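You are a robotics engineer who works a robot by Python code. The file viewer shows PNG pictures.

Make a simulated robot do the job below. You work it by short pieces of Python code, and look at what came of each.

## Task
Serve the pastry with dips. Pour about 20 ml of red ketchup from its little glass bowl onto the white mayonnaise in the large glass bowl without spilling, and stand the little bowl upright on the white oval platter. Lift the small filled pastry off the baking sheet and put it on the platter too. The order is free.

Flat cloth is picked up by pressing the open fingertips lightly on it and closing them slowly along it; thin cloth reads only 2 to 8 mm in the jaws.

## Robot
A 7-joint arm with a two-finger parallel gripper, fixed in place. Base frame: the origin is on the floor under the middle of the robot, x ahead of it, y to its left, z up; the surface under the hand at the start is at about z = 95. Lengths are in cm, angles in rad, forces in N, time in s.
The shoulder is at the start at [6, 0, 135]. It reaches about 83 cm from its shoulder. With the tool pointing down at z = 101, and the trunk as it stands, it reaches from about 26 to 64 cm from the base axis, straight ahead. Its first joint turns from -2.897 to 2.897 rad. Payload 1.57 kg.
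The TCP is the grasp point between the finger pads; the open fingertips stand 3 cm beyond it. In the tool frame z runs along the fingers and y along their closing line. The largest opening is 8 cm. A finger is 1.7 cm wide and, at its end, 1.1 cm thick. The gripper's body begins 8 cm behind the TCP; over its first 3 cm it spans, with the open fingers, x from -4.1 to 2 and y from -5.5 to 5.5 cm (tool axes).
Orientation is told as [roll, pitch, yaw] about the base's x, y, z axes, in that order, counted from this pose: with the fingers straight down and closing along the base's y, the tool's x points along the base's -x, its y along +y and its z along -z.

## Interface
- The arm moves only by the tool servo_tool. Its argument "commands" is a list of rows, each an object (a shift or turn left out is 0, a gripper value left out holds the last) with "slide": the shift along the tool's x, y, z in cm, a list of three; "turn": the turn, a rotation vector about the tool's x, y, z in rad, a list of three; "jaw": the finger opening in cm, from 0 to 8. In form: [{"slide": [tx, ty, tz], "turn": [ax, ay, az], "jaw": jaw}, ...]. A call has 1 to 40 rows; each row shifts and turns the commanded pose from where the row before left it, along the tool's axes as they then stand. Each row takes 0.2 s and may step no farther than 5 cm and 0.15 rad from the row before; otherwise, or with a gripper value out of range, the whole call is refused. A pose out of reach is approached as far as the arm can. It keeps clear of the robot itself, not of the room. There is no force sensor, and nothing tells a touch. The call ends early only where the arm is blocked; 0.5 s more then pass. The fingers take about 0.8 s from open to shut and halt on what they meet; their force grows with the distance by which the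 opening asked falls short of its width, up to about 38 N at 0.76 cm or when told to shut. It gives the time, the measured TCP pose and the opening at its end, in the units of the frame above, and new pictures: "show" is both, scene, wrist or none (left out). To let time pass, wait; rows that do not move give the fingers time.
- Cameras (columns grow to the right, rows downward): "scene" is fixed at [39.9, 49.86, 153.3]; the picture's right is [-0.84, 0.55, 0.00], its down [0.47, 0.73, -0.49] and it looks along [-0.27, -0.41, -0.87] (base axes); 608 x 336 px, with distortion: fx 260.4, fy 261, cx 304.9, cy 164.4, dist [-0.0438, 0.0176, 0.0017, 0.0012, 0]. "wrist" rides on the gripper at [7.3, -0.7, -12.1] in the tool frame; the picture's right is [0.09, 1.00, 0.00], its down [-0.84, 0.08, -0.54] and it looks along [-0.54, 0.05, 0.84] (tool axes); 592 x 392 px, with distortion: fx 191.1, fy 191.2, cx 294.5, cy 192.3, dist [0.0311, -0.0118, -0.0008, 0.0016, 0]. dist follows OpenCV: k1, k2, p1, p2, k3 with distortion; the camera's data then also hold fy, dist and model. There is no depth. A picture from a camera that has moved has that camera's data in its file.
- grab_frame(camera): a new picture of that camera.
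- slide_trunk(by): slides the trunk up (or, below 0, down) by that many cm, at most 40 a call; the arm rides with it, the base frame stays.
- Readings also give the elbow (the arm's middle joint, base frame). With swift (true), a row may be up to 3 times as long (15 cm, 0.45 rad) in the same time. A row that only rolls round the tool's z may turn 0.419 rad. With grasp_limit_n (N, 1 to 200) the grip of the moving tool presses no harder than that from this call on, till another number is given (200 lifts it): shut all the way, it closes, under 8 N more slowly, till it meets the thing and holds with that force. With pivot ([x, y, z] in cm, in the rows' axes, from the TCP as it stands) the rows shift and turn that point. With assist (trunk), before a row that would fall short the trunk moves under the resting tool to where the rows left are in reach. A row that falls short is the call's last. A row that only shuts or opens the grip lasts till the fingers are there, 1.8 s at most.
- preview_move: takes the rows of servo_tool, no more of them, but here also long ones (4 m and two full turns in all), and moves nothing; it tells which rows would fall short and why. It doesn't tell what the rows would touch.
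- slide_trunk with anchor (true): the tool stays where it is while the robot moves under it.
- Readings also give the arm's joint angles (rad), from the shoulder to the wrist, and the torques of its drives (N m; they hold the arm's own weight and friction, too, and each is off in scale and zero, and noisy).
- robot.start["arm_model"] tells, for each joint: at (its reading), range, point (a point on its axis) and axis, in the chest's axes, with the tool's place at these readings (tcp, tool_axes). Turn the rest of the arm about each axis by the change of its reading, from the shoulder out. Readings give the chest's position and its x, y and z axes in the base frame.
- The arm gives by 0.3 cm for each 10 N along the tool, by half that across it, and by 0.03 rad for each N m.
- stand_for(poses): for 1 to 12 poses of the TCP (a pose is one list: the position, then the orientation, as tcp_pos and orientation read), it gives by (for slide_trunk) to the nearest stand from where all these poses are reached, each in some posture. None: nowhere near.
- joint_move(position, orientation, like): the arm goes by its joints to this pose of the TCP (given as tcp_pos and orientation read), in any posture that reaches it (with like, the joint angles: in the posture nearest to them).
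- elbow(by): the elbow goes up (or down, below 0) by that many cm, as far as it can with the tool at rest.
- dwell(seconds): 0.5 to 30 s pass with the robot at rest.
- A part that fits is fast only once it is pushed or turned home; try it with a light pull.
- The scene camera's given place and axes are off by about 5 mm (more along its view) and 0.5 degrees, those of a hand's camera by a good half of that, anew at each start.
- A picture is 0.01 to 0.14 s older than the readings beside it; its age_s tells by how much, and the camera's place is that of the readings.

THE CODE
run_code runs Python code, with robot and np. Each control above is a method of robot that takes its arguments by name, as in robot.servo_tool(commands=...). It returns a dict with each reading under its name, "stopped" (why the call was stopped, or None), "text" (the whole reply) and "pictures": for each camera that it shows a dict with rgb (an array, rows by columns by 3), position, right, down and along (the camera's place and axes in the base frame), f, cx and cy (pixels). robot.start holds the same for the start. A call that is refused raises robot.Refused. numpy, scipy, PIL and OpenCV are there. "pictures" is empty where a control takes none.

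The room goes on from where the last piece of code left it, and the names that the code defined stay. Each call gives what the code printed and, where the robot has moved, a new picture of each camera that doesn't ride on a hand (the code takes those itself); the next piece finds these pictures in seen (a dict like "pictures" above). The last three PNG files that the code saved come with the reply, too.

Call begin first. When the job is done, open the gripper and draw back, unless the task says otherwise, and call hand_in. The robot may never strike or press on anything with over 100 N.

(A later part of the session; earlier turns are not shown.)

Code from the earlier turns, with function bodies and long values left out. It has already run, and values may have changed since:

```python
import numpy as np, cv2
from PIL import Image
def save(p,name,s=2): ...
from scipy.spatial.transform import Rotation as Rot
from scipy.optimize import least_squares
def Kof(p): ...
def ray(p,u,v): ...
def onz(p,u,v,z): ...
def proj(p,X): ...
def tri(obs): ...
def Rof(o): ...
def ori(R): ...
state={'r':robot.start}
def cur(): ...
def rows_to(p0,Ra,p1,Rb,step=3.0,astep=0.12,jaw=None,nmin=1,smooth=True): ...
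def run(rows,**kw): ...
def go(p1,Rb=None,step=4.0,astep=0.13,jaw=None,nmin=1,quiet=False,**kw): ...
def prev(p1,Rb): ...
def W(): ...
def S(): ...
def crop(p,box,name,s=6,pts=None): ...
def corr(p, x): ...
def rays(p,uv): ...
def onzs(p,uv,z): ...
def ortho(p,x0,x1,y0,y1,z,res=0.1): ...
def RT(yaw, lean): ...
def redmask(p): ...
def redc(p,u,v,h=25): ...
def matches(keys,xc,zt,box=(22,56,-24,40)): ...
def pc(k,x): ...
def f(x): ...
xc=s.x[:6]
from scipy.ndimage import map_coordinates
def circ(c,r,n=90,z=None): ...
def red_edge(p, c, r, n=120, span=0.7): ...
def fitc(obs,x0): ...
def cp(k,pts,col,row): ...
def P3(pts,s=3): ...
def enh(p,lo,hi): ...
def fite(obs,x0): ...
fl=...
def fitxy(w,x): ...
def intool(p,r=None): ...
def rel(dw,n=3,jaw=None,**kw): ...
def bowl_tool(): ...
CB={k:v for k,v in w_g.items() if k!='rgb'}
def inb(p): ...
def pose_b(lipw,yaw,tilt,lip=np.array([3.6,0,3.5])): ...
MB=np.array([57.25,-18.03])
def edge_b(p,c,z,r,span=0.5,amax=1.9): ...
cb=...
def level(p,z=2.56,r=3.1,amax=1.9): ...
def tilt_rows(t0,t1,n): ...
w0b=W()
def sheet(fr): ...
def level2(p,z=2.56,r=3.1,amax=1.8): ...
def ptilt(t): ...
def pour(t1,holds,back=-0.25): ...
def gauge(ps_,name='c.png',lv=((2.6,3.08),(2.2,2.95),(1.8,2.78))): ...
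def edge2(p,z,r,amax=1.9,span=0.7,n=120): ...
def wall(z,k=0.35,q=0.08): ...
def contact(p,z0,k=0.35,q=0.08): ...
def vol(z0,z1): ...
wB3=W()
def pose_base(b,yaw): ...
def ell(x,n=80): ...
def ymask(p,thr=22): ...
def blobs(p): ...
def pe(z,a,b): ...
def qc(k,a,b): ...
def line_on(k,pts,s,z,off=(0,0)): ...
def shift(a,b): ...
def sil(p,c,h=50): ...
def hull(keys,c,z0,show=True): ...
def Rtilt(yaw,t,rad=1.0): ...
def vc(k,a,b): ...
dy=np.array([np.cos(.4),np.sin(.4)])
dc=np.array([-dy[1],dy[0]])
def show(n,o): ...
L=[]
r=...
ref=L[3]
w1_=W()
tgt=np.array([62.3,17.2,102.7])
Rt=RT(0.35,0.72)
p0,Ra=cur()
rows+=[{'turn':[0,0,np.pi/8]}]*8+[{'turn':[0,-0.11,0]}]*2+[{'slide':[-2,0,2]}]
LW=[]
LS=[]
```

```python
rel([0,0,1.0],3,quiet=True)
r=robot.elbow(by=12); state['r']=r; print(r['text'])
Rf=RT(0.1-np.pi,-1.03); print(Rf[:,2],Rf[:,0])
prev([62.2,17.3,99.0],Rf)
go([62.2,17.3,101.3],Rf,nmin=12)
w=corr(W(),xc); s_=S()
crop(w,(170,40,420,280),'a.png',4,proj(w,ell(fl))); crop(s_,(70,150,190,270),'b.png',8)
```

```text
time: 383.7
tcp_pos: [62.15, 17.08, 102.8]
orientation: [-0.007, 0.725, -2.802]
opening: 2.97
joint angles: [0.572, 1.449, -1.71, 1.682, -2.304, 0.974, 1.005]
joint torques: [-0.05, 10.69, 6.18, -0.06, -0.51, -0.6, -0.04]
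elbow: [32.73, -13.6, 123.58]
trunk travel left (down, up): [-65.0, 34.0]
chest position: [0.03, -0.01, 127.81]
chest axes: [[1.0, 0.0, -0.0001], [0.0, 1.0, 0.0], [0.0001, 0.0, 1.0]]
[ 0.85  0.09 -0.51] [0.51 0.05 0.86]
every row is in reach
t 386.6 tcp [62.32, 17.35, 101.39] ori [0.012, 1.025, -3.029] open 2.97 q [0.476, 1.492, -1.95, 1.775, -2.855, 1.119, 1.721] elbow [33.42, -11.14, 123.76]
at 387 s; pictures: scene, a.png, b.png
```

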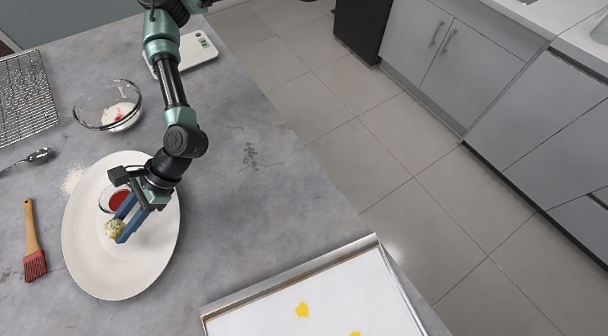

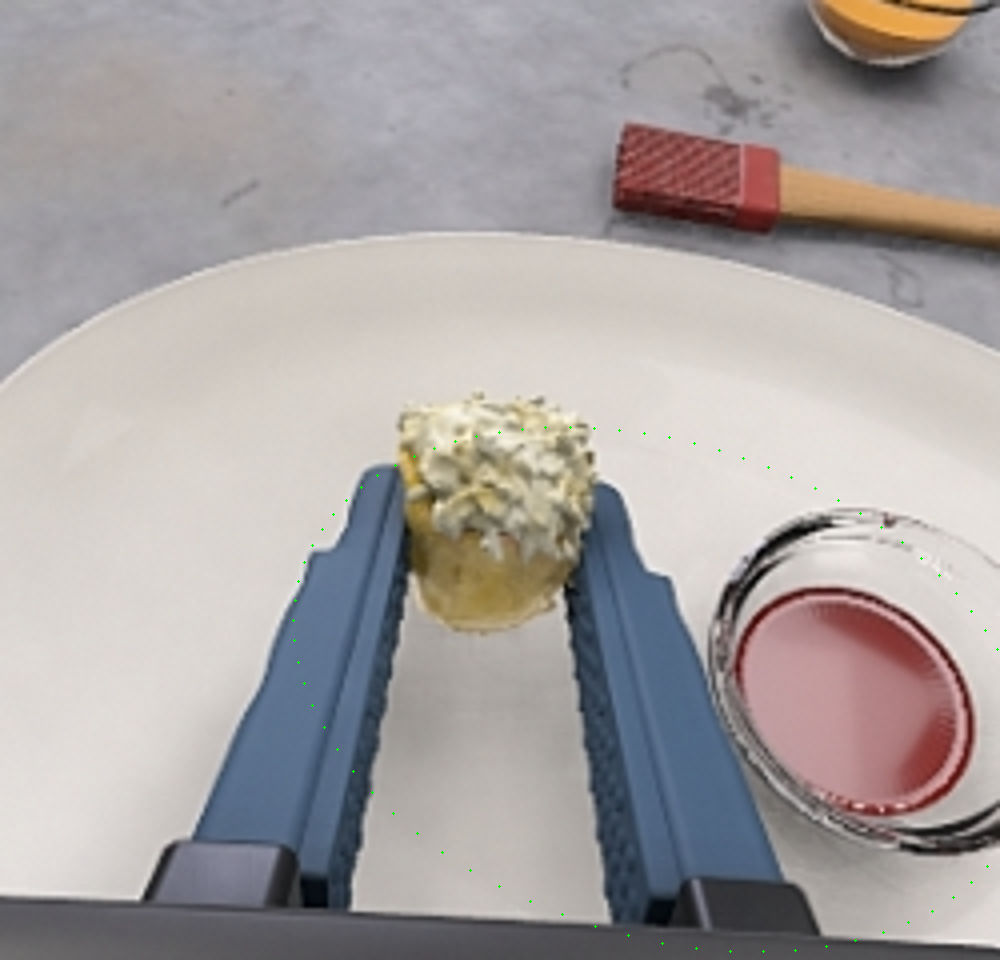

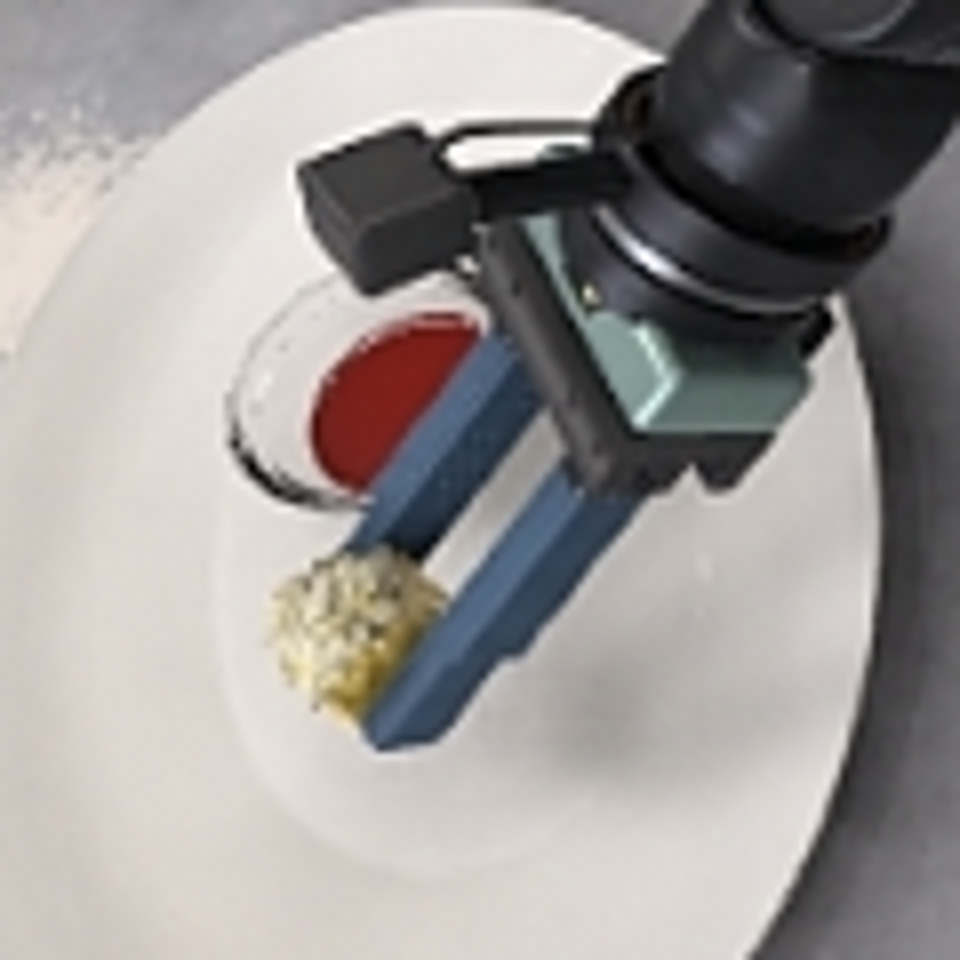

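```python
def track(a,b):
    g=lambda p:cv2.cvtColor(p['rgb'],cv2.COLOR_RGB2GRAY).astype(np.float32)
    res=cv2.matchTemplate(g(b)[140:185,272:316],g(a)[145:180,277:311],cv2.TM_CCOEFF_NORMED); _,mx,_,(j,i)=cv2.minMaxLoc(res)
    if 0<i<10 and 0<j<10:
        j=j+0.5*(res[i,j-1]-res[i,j+1])/(res[i,j-1]-2*mx+res[i,j+1]); jj=int(round(j)); i=i+0.5*(res[i-1,jj]-res[i+1,jj])/(res[i-1,jj]-2*res[i,jj]+res[i+1,jj])
    return round(float(j-5),2),round(float(i-5),2),round(mx,2)
rel([0,0,-1.1],5); w_ref=W(); L=[w_ref]
for i in range(7):
    r=rel([0,0,-0.2],2,quiet=True); w=W(); L.append(w); t=track(w_ref,w); print(r['tcp_pos'],r['orientation'],t,r['joint torques'],r['joint angles'][4])
    if np.hypot(t[0],t[1])>0.7: break
Image.fromarray(np.hstack([crop(p,(245,120,345,230),None,6) for p in (L[0],L[-2],L[-1])])).save('a.png')
crop(S(),(90,195,160,265),'b.png',10)
```

```text
t 388.1 tcp [62.17, 17.36, 100.05] ori [0.012, 1.024, -3.029] open 2.97 q [0.44, 1.524, -2.032, 1.749, -2.869, 1.087, 1.815] elbow [34.07, -10.27, 124.72]
[62.08, 17.23, 100.06] [0.012, 1.025, -3.029] (0.03, 0.04, 0.99) [0.17, 10.81, 5.54, -0.95, -0.77, 0.13, 0.02] -2.861
[62.08, 17.19, 99.83] [0.012, 1.025, -3.029] (-0.07, 0.11, 0.99) [0.0, 10.94, 5.22, -1.08, -0.79, 0.11, 0.12] -2.852
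[62.19, 17.15, 99.63] [0.012, 1.025, -3.029] (-0.06, 0.06, 0.99) [-0.35, 10.95, 5.31, -1.34, -0.78, 0.35, 0.08] -2.829
[62.17, 17.28, 99.37] [0.012, 1.025, -3.029] (0.03, 0.11, 0.99) [0.25, 11.11, 5.5, -0.8, -0.78, 0.26, 0.07] -2.834
[62.18, 17.33, 99.2] [0.012, 1.025, -3.029] (-0.13, 0.05, 0.99) [-0.65, 11.05, 5.45, -1.12, -0.76, 0.27, 0.12] -2.838
[62.07, 17.39, 98.97] [0.012, 1.025, -3.029] (-0.09, 0.05, 0.99) [-0.68, 11.31, 5.4, -1.26, -0.76, 0.36, 0.1] -2.845
[62.01, 17.28, 98.76] [0.012, 1.025, -3.029] (0.03, 0.02, 0.99) [0.1, 10.91, 5.32, -1.29, -0.69, 0.28, 0.09] -2.852
at 393 s; pictures: scene, a.png, b.png
```

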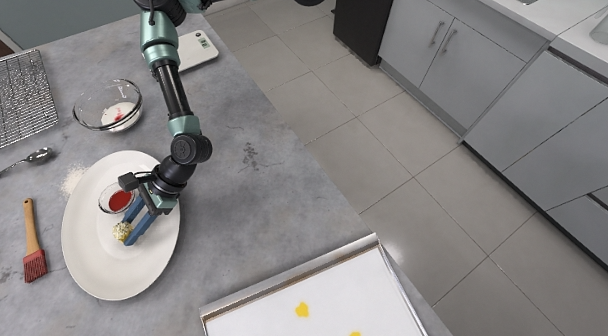

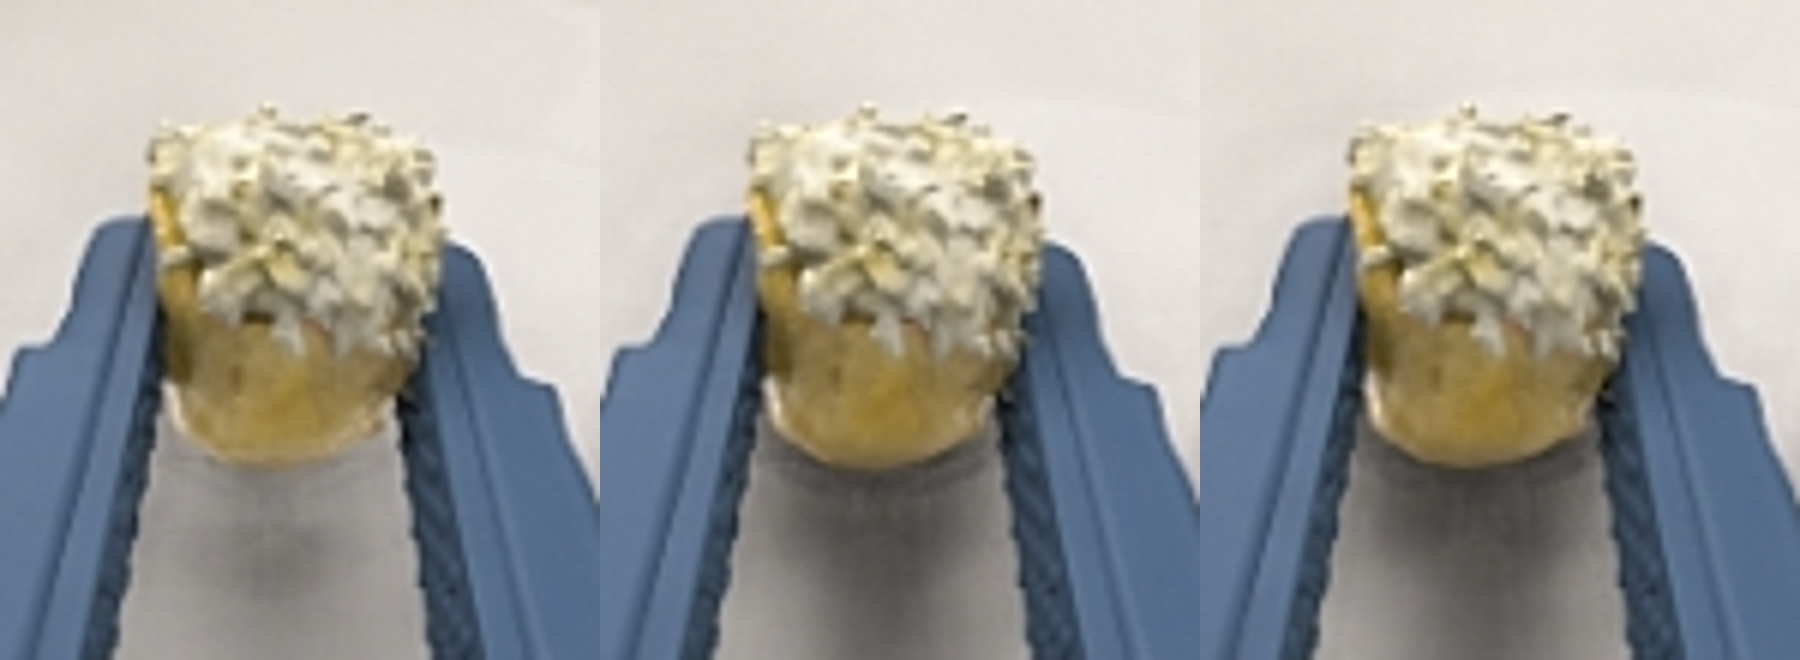

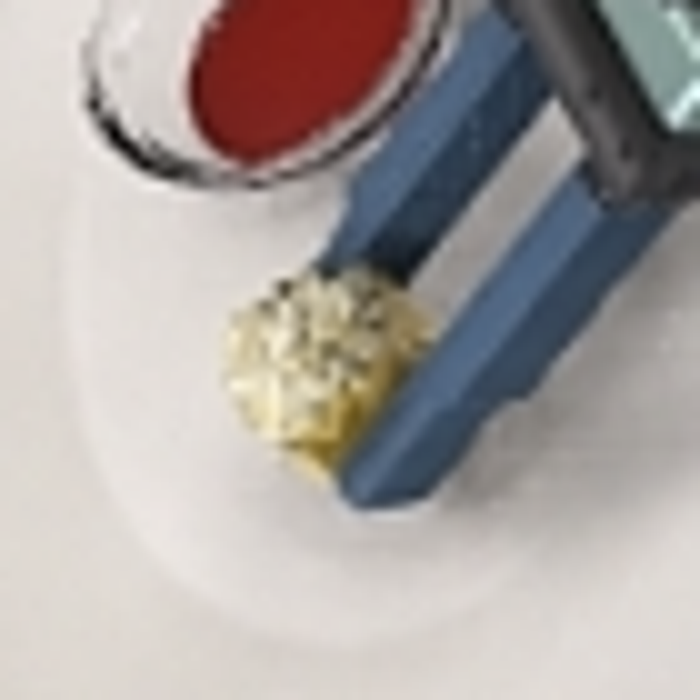

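```python
L=[L[-1]]
for i in range(3):
    r=rel([0,0,-0.14],2,quiet=True); w=W(); L.append(w); t=track(w_ref,w); print(r['tcp_pos'],t,r['joint torques'],r['joint angles'][4])
    if np.hypot(t[0],t[1])>0.6 or r['joint torques'][1]<9.9: break
Image.fromarray(np.hstack([crop(p,(260,130,330,215),None,6) for p in L])).save('a.png')
crop(S(),(90,195,160,265),'b.png',10)
```

```text
[62.09, 17.18, 98.63] (0.15, -0.21, 0.97) [0.15, 10.76, 5.08, -0.96, -0.67, 0.23, 0.09] -2.854
[62.11, 17.27, 98.55] (0.01, -0.45, 0.94) [-0.23, 10.63, 5.04, -1.37, -0.66, 0.2, 0.12] -2.857
[62.16, 17.19, 98.49] (-0.0, -0.84, 0.97) [-0.59, 10.49, 4.88, -0.94, -0.63, 0.18, 0.07] -2.859
at 395 s; pictures: scene, a.png, b.png
```

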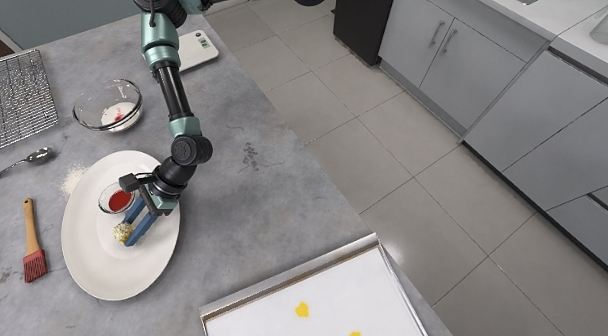

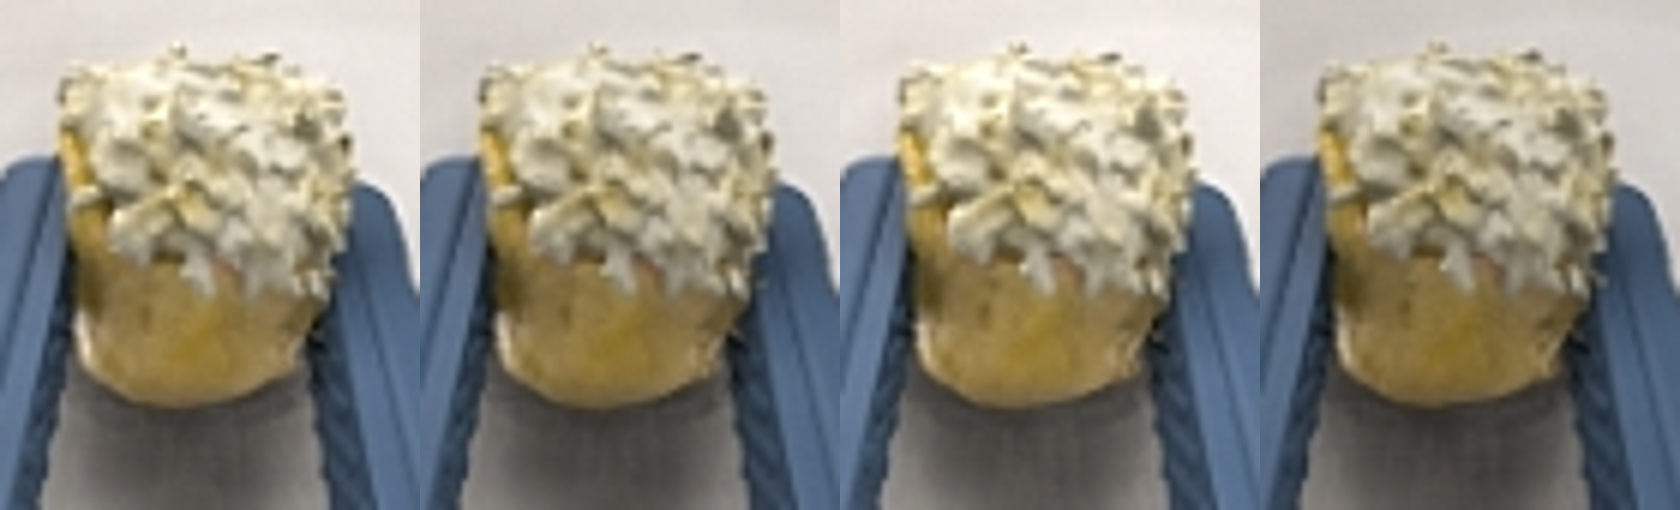

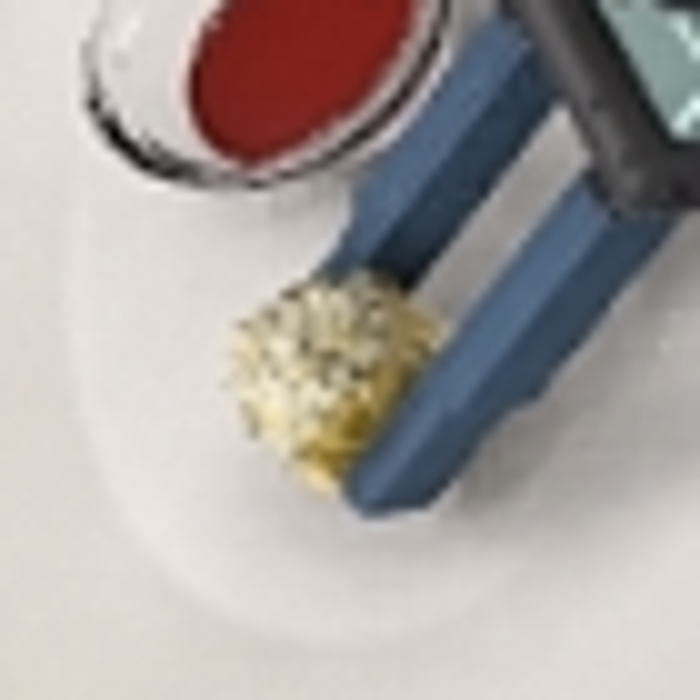

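```python
L=[]
for j in (3.4,3.9,5.1):
    r=run([{'jaw':j},{},{}]); w=W(); L.append(w); t=track(w_ref,w); print(r['opening'],r['tcp_pos'],t)
    if t[2]<0.6: break
state['r']=robot.dwell(seconds=2); L.append(W())
Image.fromarray(np.hstack([crop(p,(250,115,340,225),None,5) for p in L])).save('a.png')
crop(S(),(90,195,160,265),'b.png',10)
```

```text
3.35 [62.21, 17.35, 98.33] (-2.35, -2.15, 0.93)
3.88 [62.22, 17.35, 98.34] (-5.0, -2.0, 0.8)
5.07 [62.22, 17.35, 98.33] (-5.0, -2.0, 0.74)
at 400 s; pictures: scene, a.png, b.png
```

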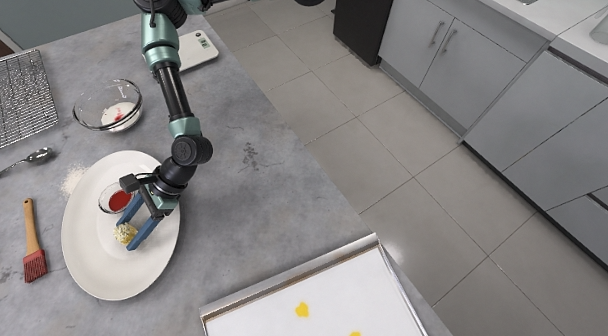

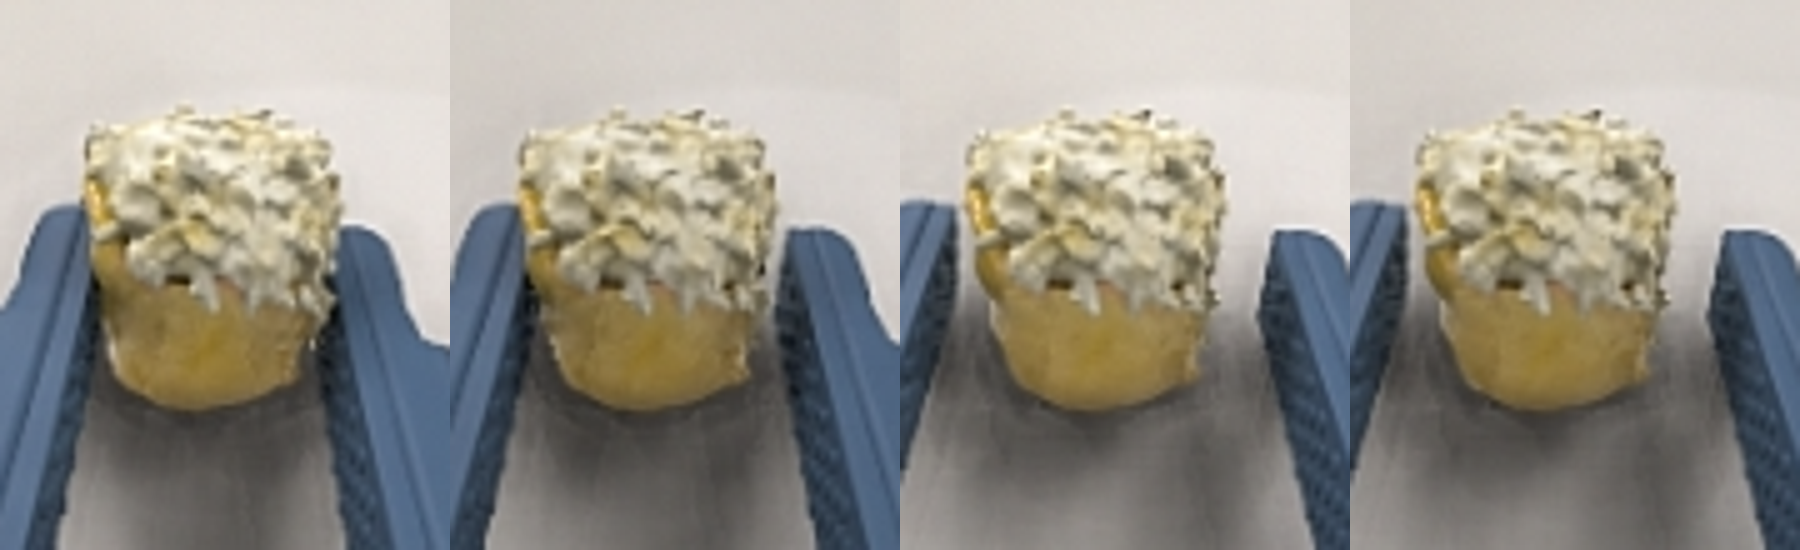

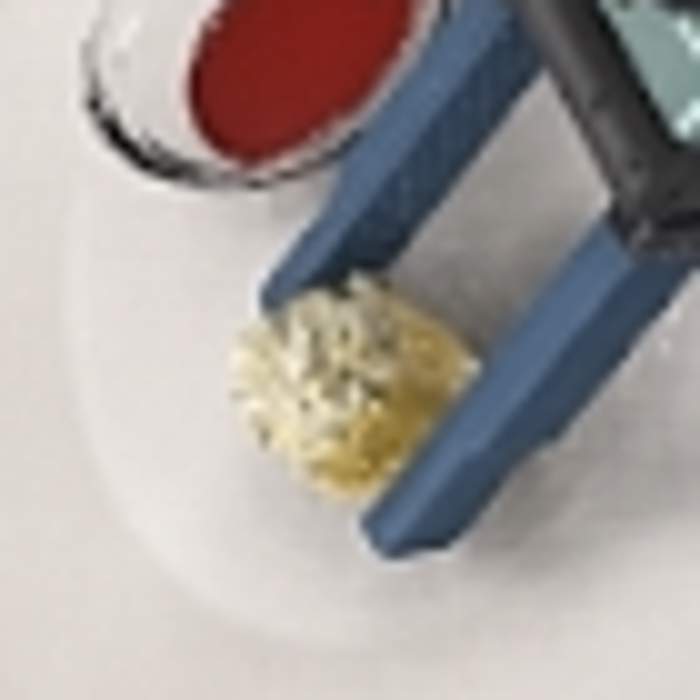

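```python
rel([0,0.3,0.1],3,quiet=True)
p,R=cur(); go(p-5.5*R[:,2]+np.array([0,0,0.5]),R,nmin=10)
wq=corr(W(),xc)
rel([0,0,8],8)
run([{'jaw':8.0},{}],grasp_limit_n=200)
go([57,15,114],RT(0.15-np.pi,-0.5)); wf=corr(W(),xc)
crop(wq,(200,60,440,240),'a.png',5); save(wf,'b.png',2)
```

```text
t 403.0 tcp [57.32, 17.14, 101.71] ori [0.01, 1.025, -3.029] open 5.07 q [0.475, 1.606, -2.053, 1.965, -2.855, 1.22, 1.899] elbow [34.02, -11.18, 127.03]
t 404.9 tcp [57.58, 17.18, 109.74] ori [0.01, 1.025, -3.031] open 5.07 q [0.531, 1.77, -1.885, 2.053, -2.635, 1.23, 1.799] elbow [32.79, -12.61, 132.22]
t 407.6 tcp [56.79, 14.92, 114.05] ori [-0.005, 0.5, -2.99] open 7.94 q [0.578, 1.883, -1.628, 1.765, -1.719, 1.206, 1.115] elbow [31.14, -12.97, 136.48]
at 408 s; pictures: scene, a.png, b.png
```

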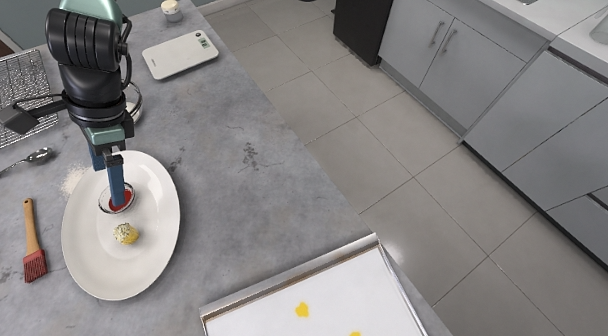

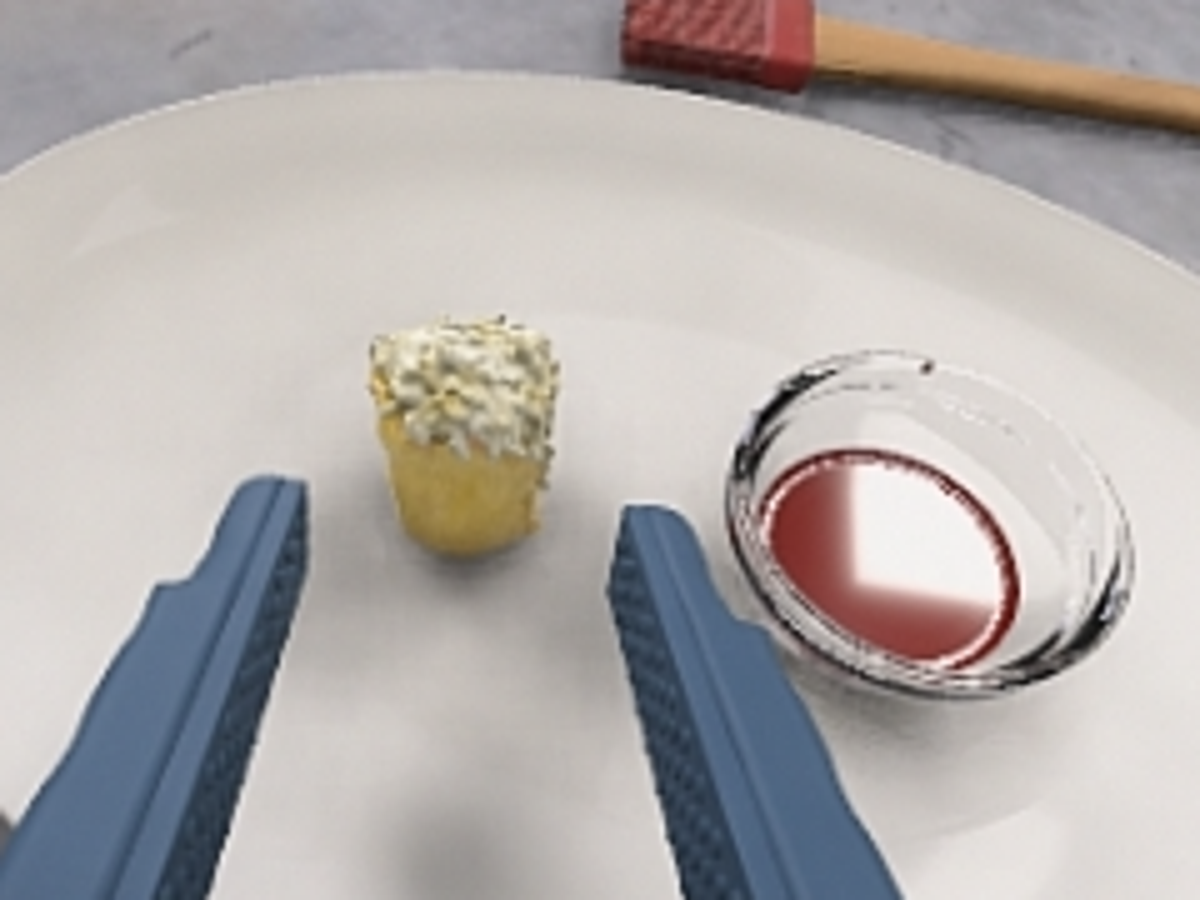

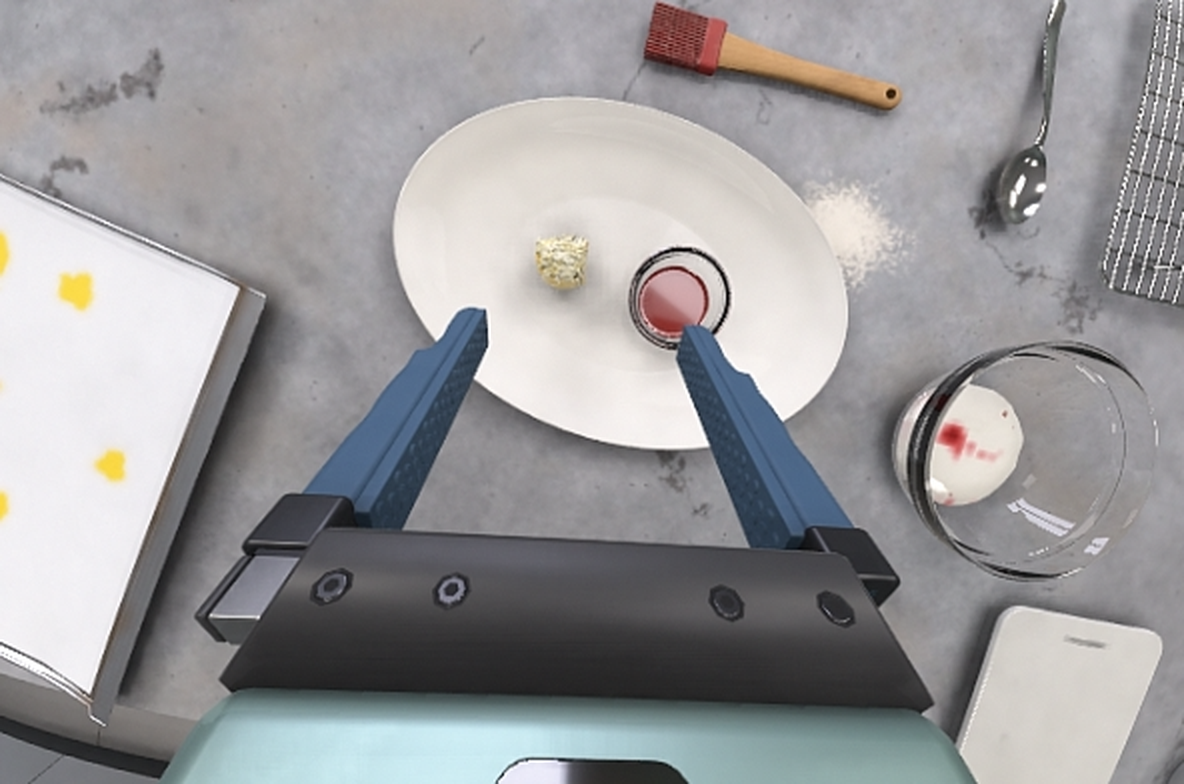

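```python
go([50,-17,116],RT(-0.2-np.pi,-0.5)); wm=corr(W(),xc)
u,v=proj(wm,[*MB,98])[0].astype(int); crop(wm,(u-120,max(0,v-100),u+120,v+100),'a.png',5)
go([42,5,122],RT(0.1-np.pi,-0.5))
state['r']=robot.dwell(seconds=5)
sf=S(); save(sf,'b.png',3)
# level check: same camera-to-bowl geometry before and after, outer edge incl. highlight
def outer(p,z,r):
    im=p['rgb'].astype(float); F=im[...,0]-im[...,1]; pts=[]
    rs=np.linspace(r-.5,r+.5,51)
    for th in np.r_[np.linspace(-.2,.2,15),np.linspace(-1.75,-1.4,12),np.linspace(1.4,1.75,12)]:
        uv=proj(CB,np.stack([cb[0]+rs*np.cos(th),cb[1]+rs*np.sin(th),np.full(len(rs),z)],1))
        g=map_coordinates(F,[uv[:,1],uv[:,0]],order=1); h=0.5*np.median(g[:10]); j=np.nonzero(g>h)[0][-1]+1
        if j<len(rs): pts.append(uv[j-1]+(g[j-1]-h)/(g[j-1]-g[j])*(uv[j]-uv[j-1]))
    uv=np.array(pts); return least_squares(lambda y:np.hypot(*(onzs(CB,uv,y[0])[:,:2]-cb).T)-y[1],[z,r],loss='soft_l1',f_scale=0.02).x
a=outer(w0b,2.58,3.07); b=outer(wB3,1.77,2.75); print(a,b,'ml',np.pi*(a[0]-b[0])*(a[1]**2+a[1]*b[1]+b[1]**2)/3)
```

```text
t 410.6 tcp [50.1, -17.09, 116.21] ori [0.003, 0.5, 2.943] open 7.94 q [1.452, 1.876, -1.513, 2.004, -1.639, 1.143, 0.843] elbow [12.71, -28.03, 137.08]
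t 413.1 tcp [41.83, 5.11, 121.9] ori [0.007, 0.502, -3.045] open 7.94 q [1.126, 1.911, -1.175, 2.351, -1.529, 1.424, 1.236] elbow [20.35, -23.92, 139.42]
[2.59 3.1 ] [1.8  2.73] ml 21.182431136167008
at 418 s; pictures: scene, a.png, b.png
```

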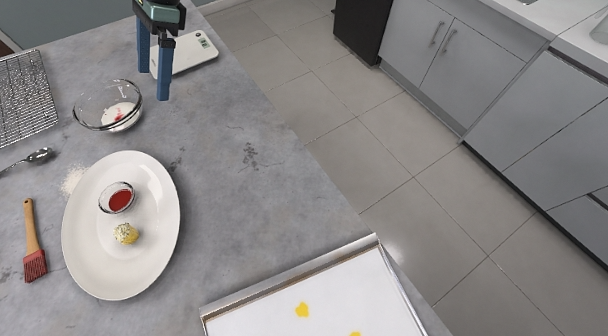

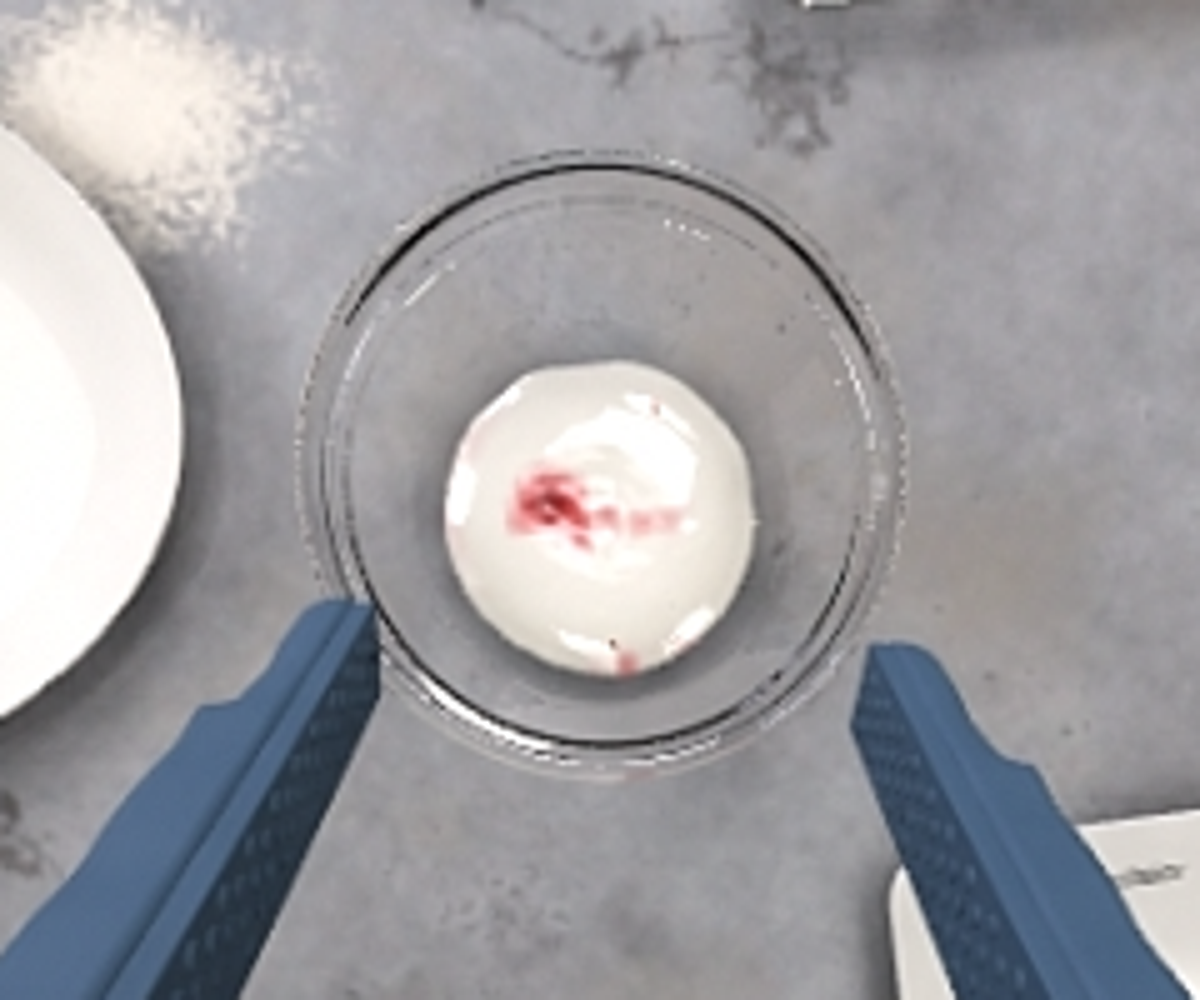

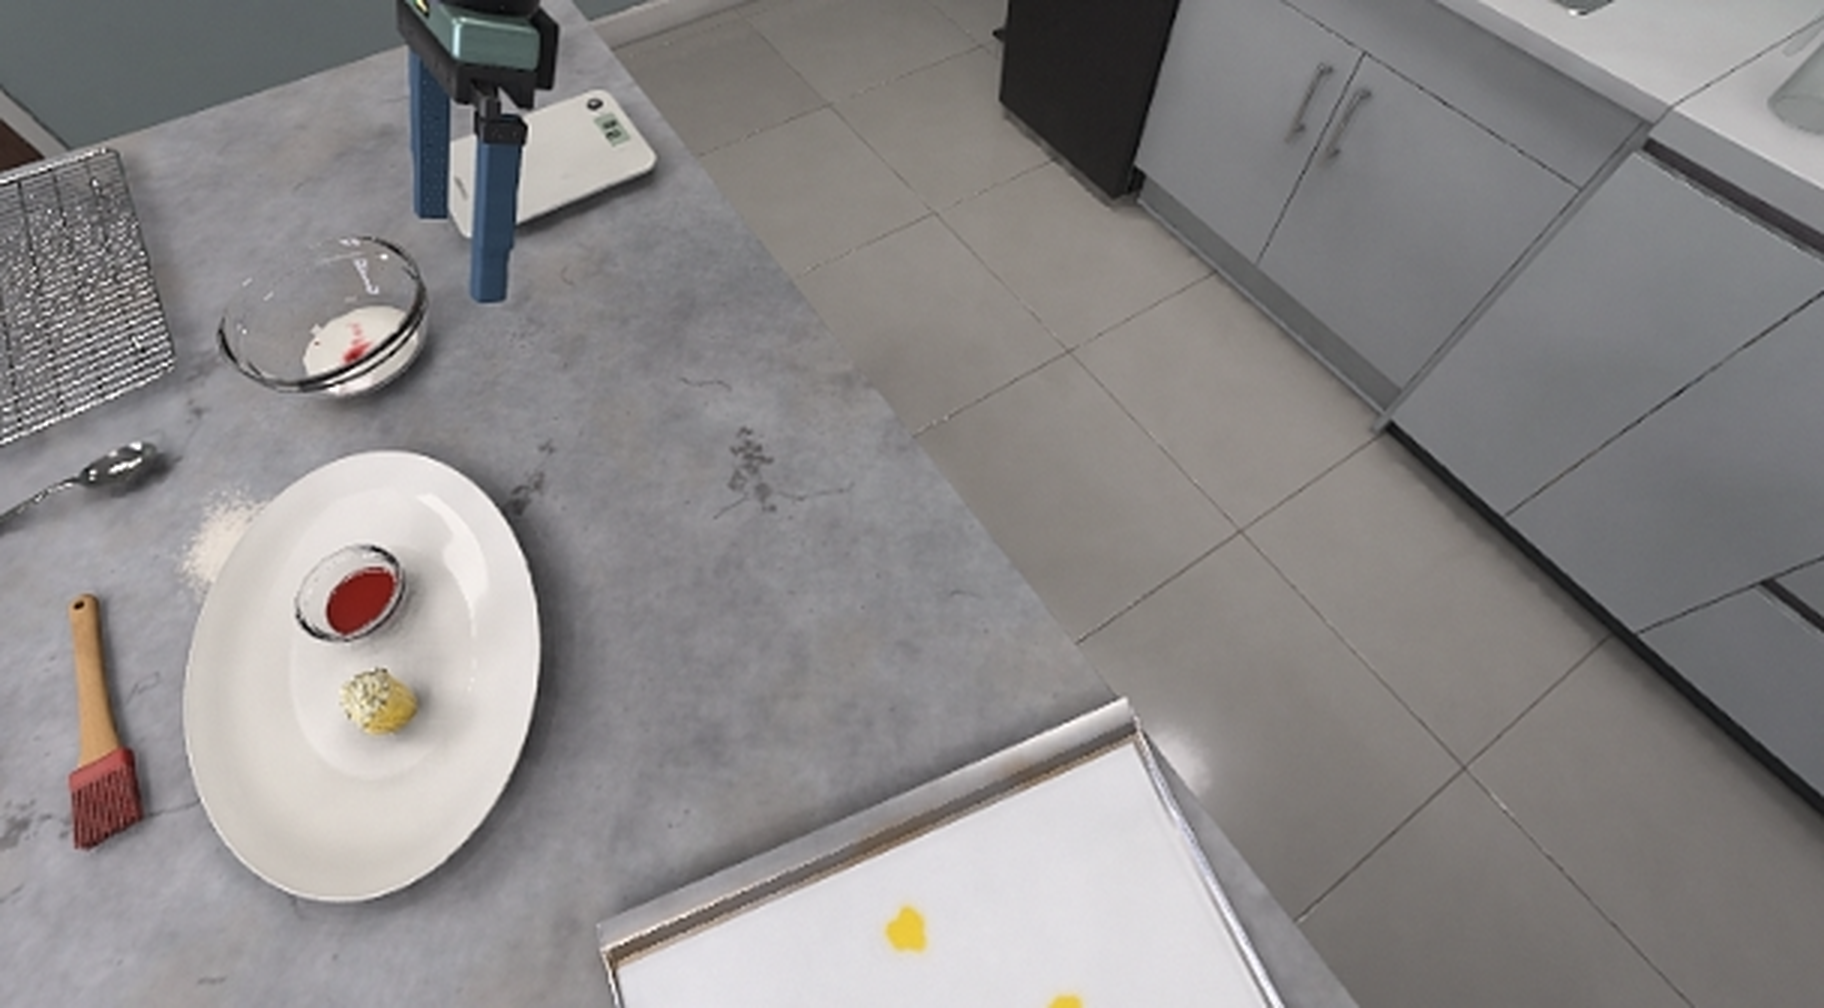

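Request:
hand_in()

```text
Handed in.
```

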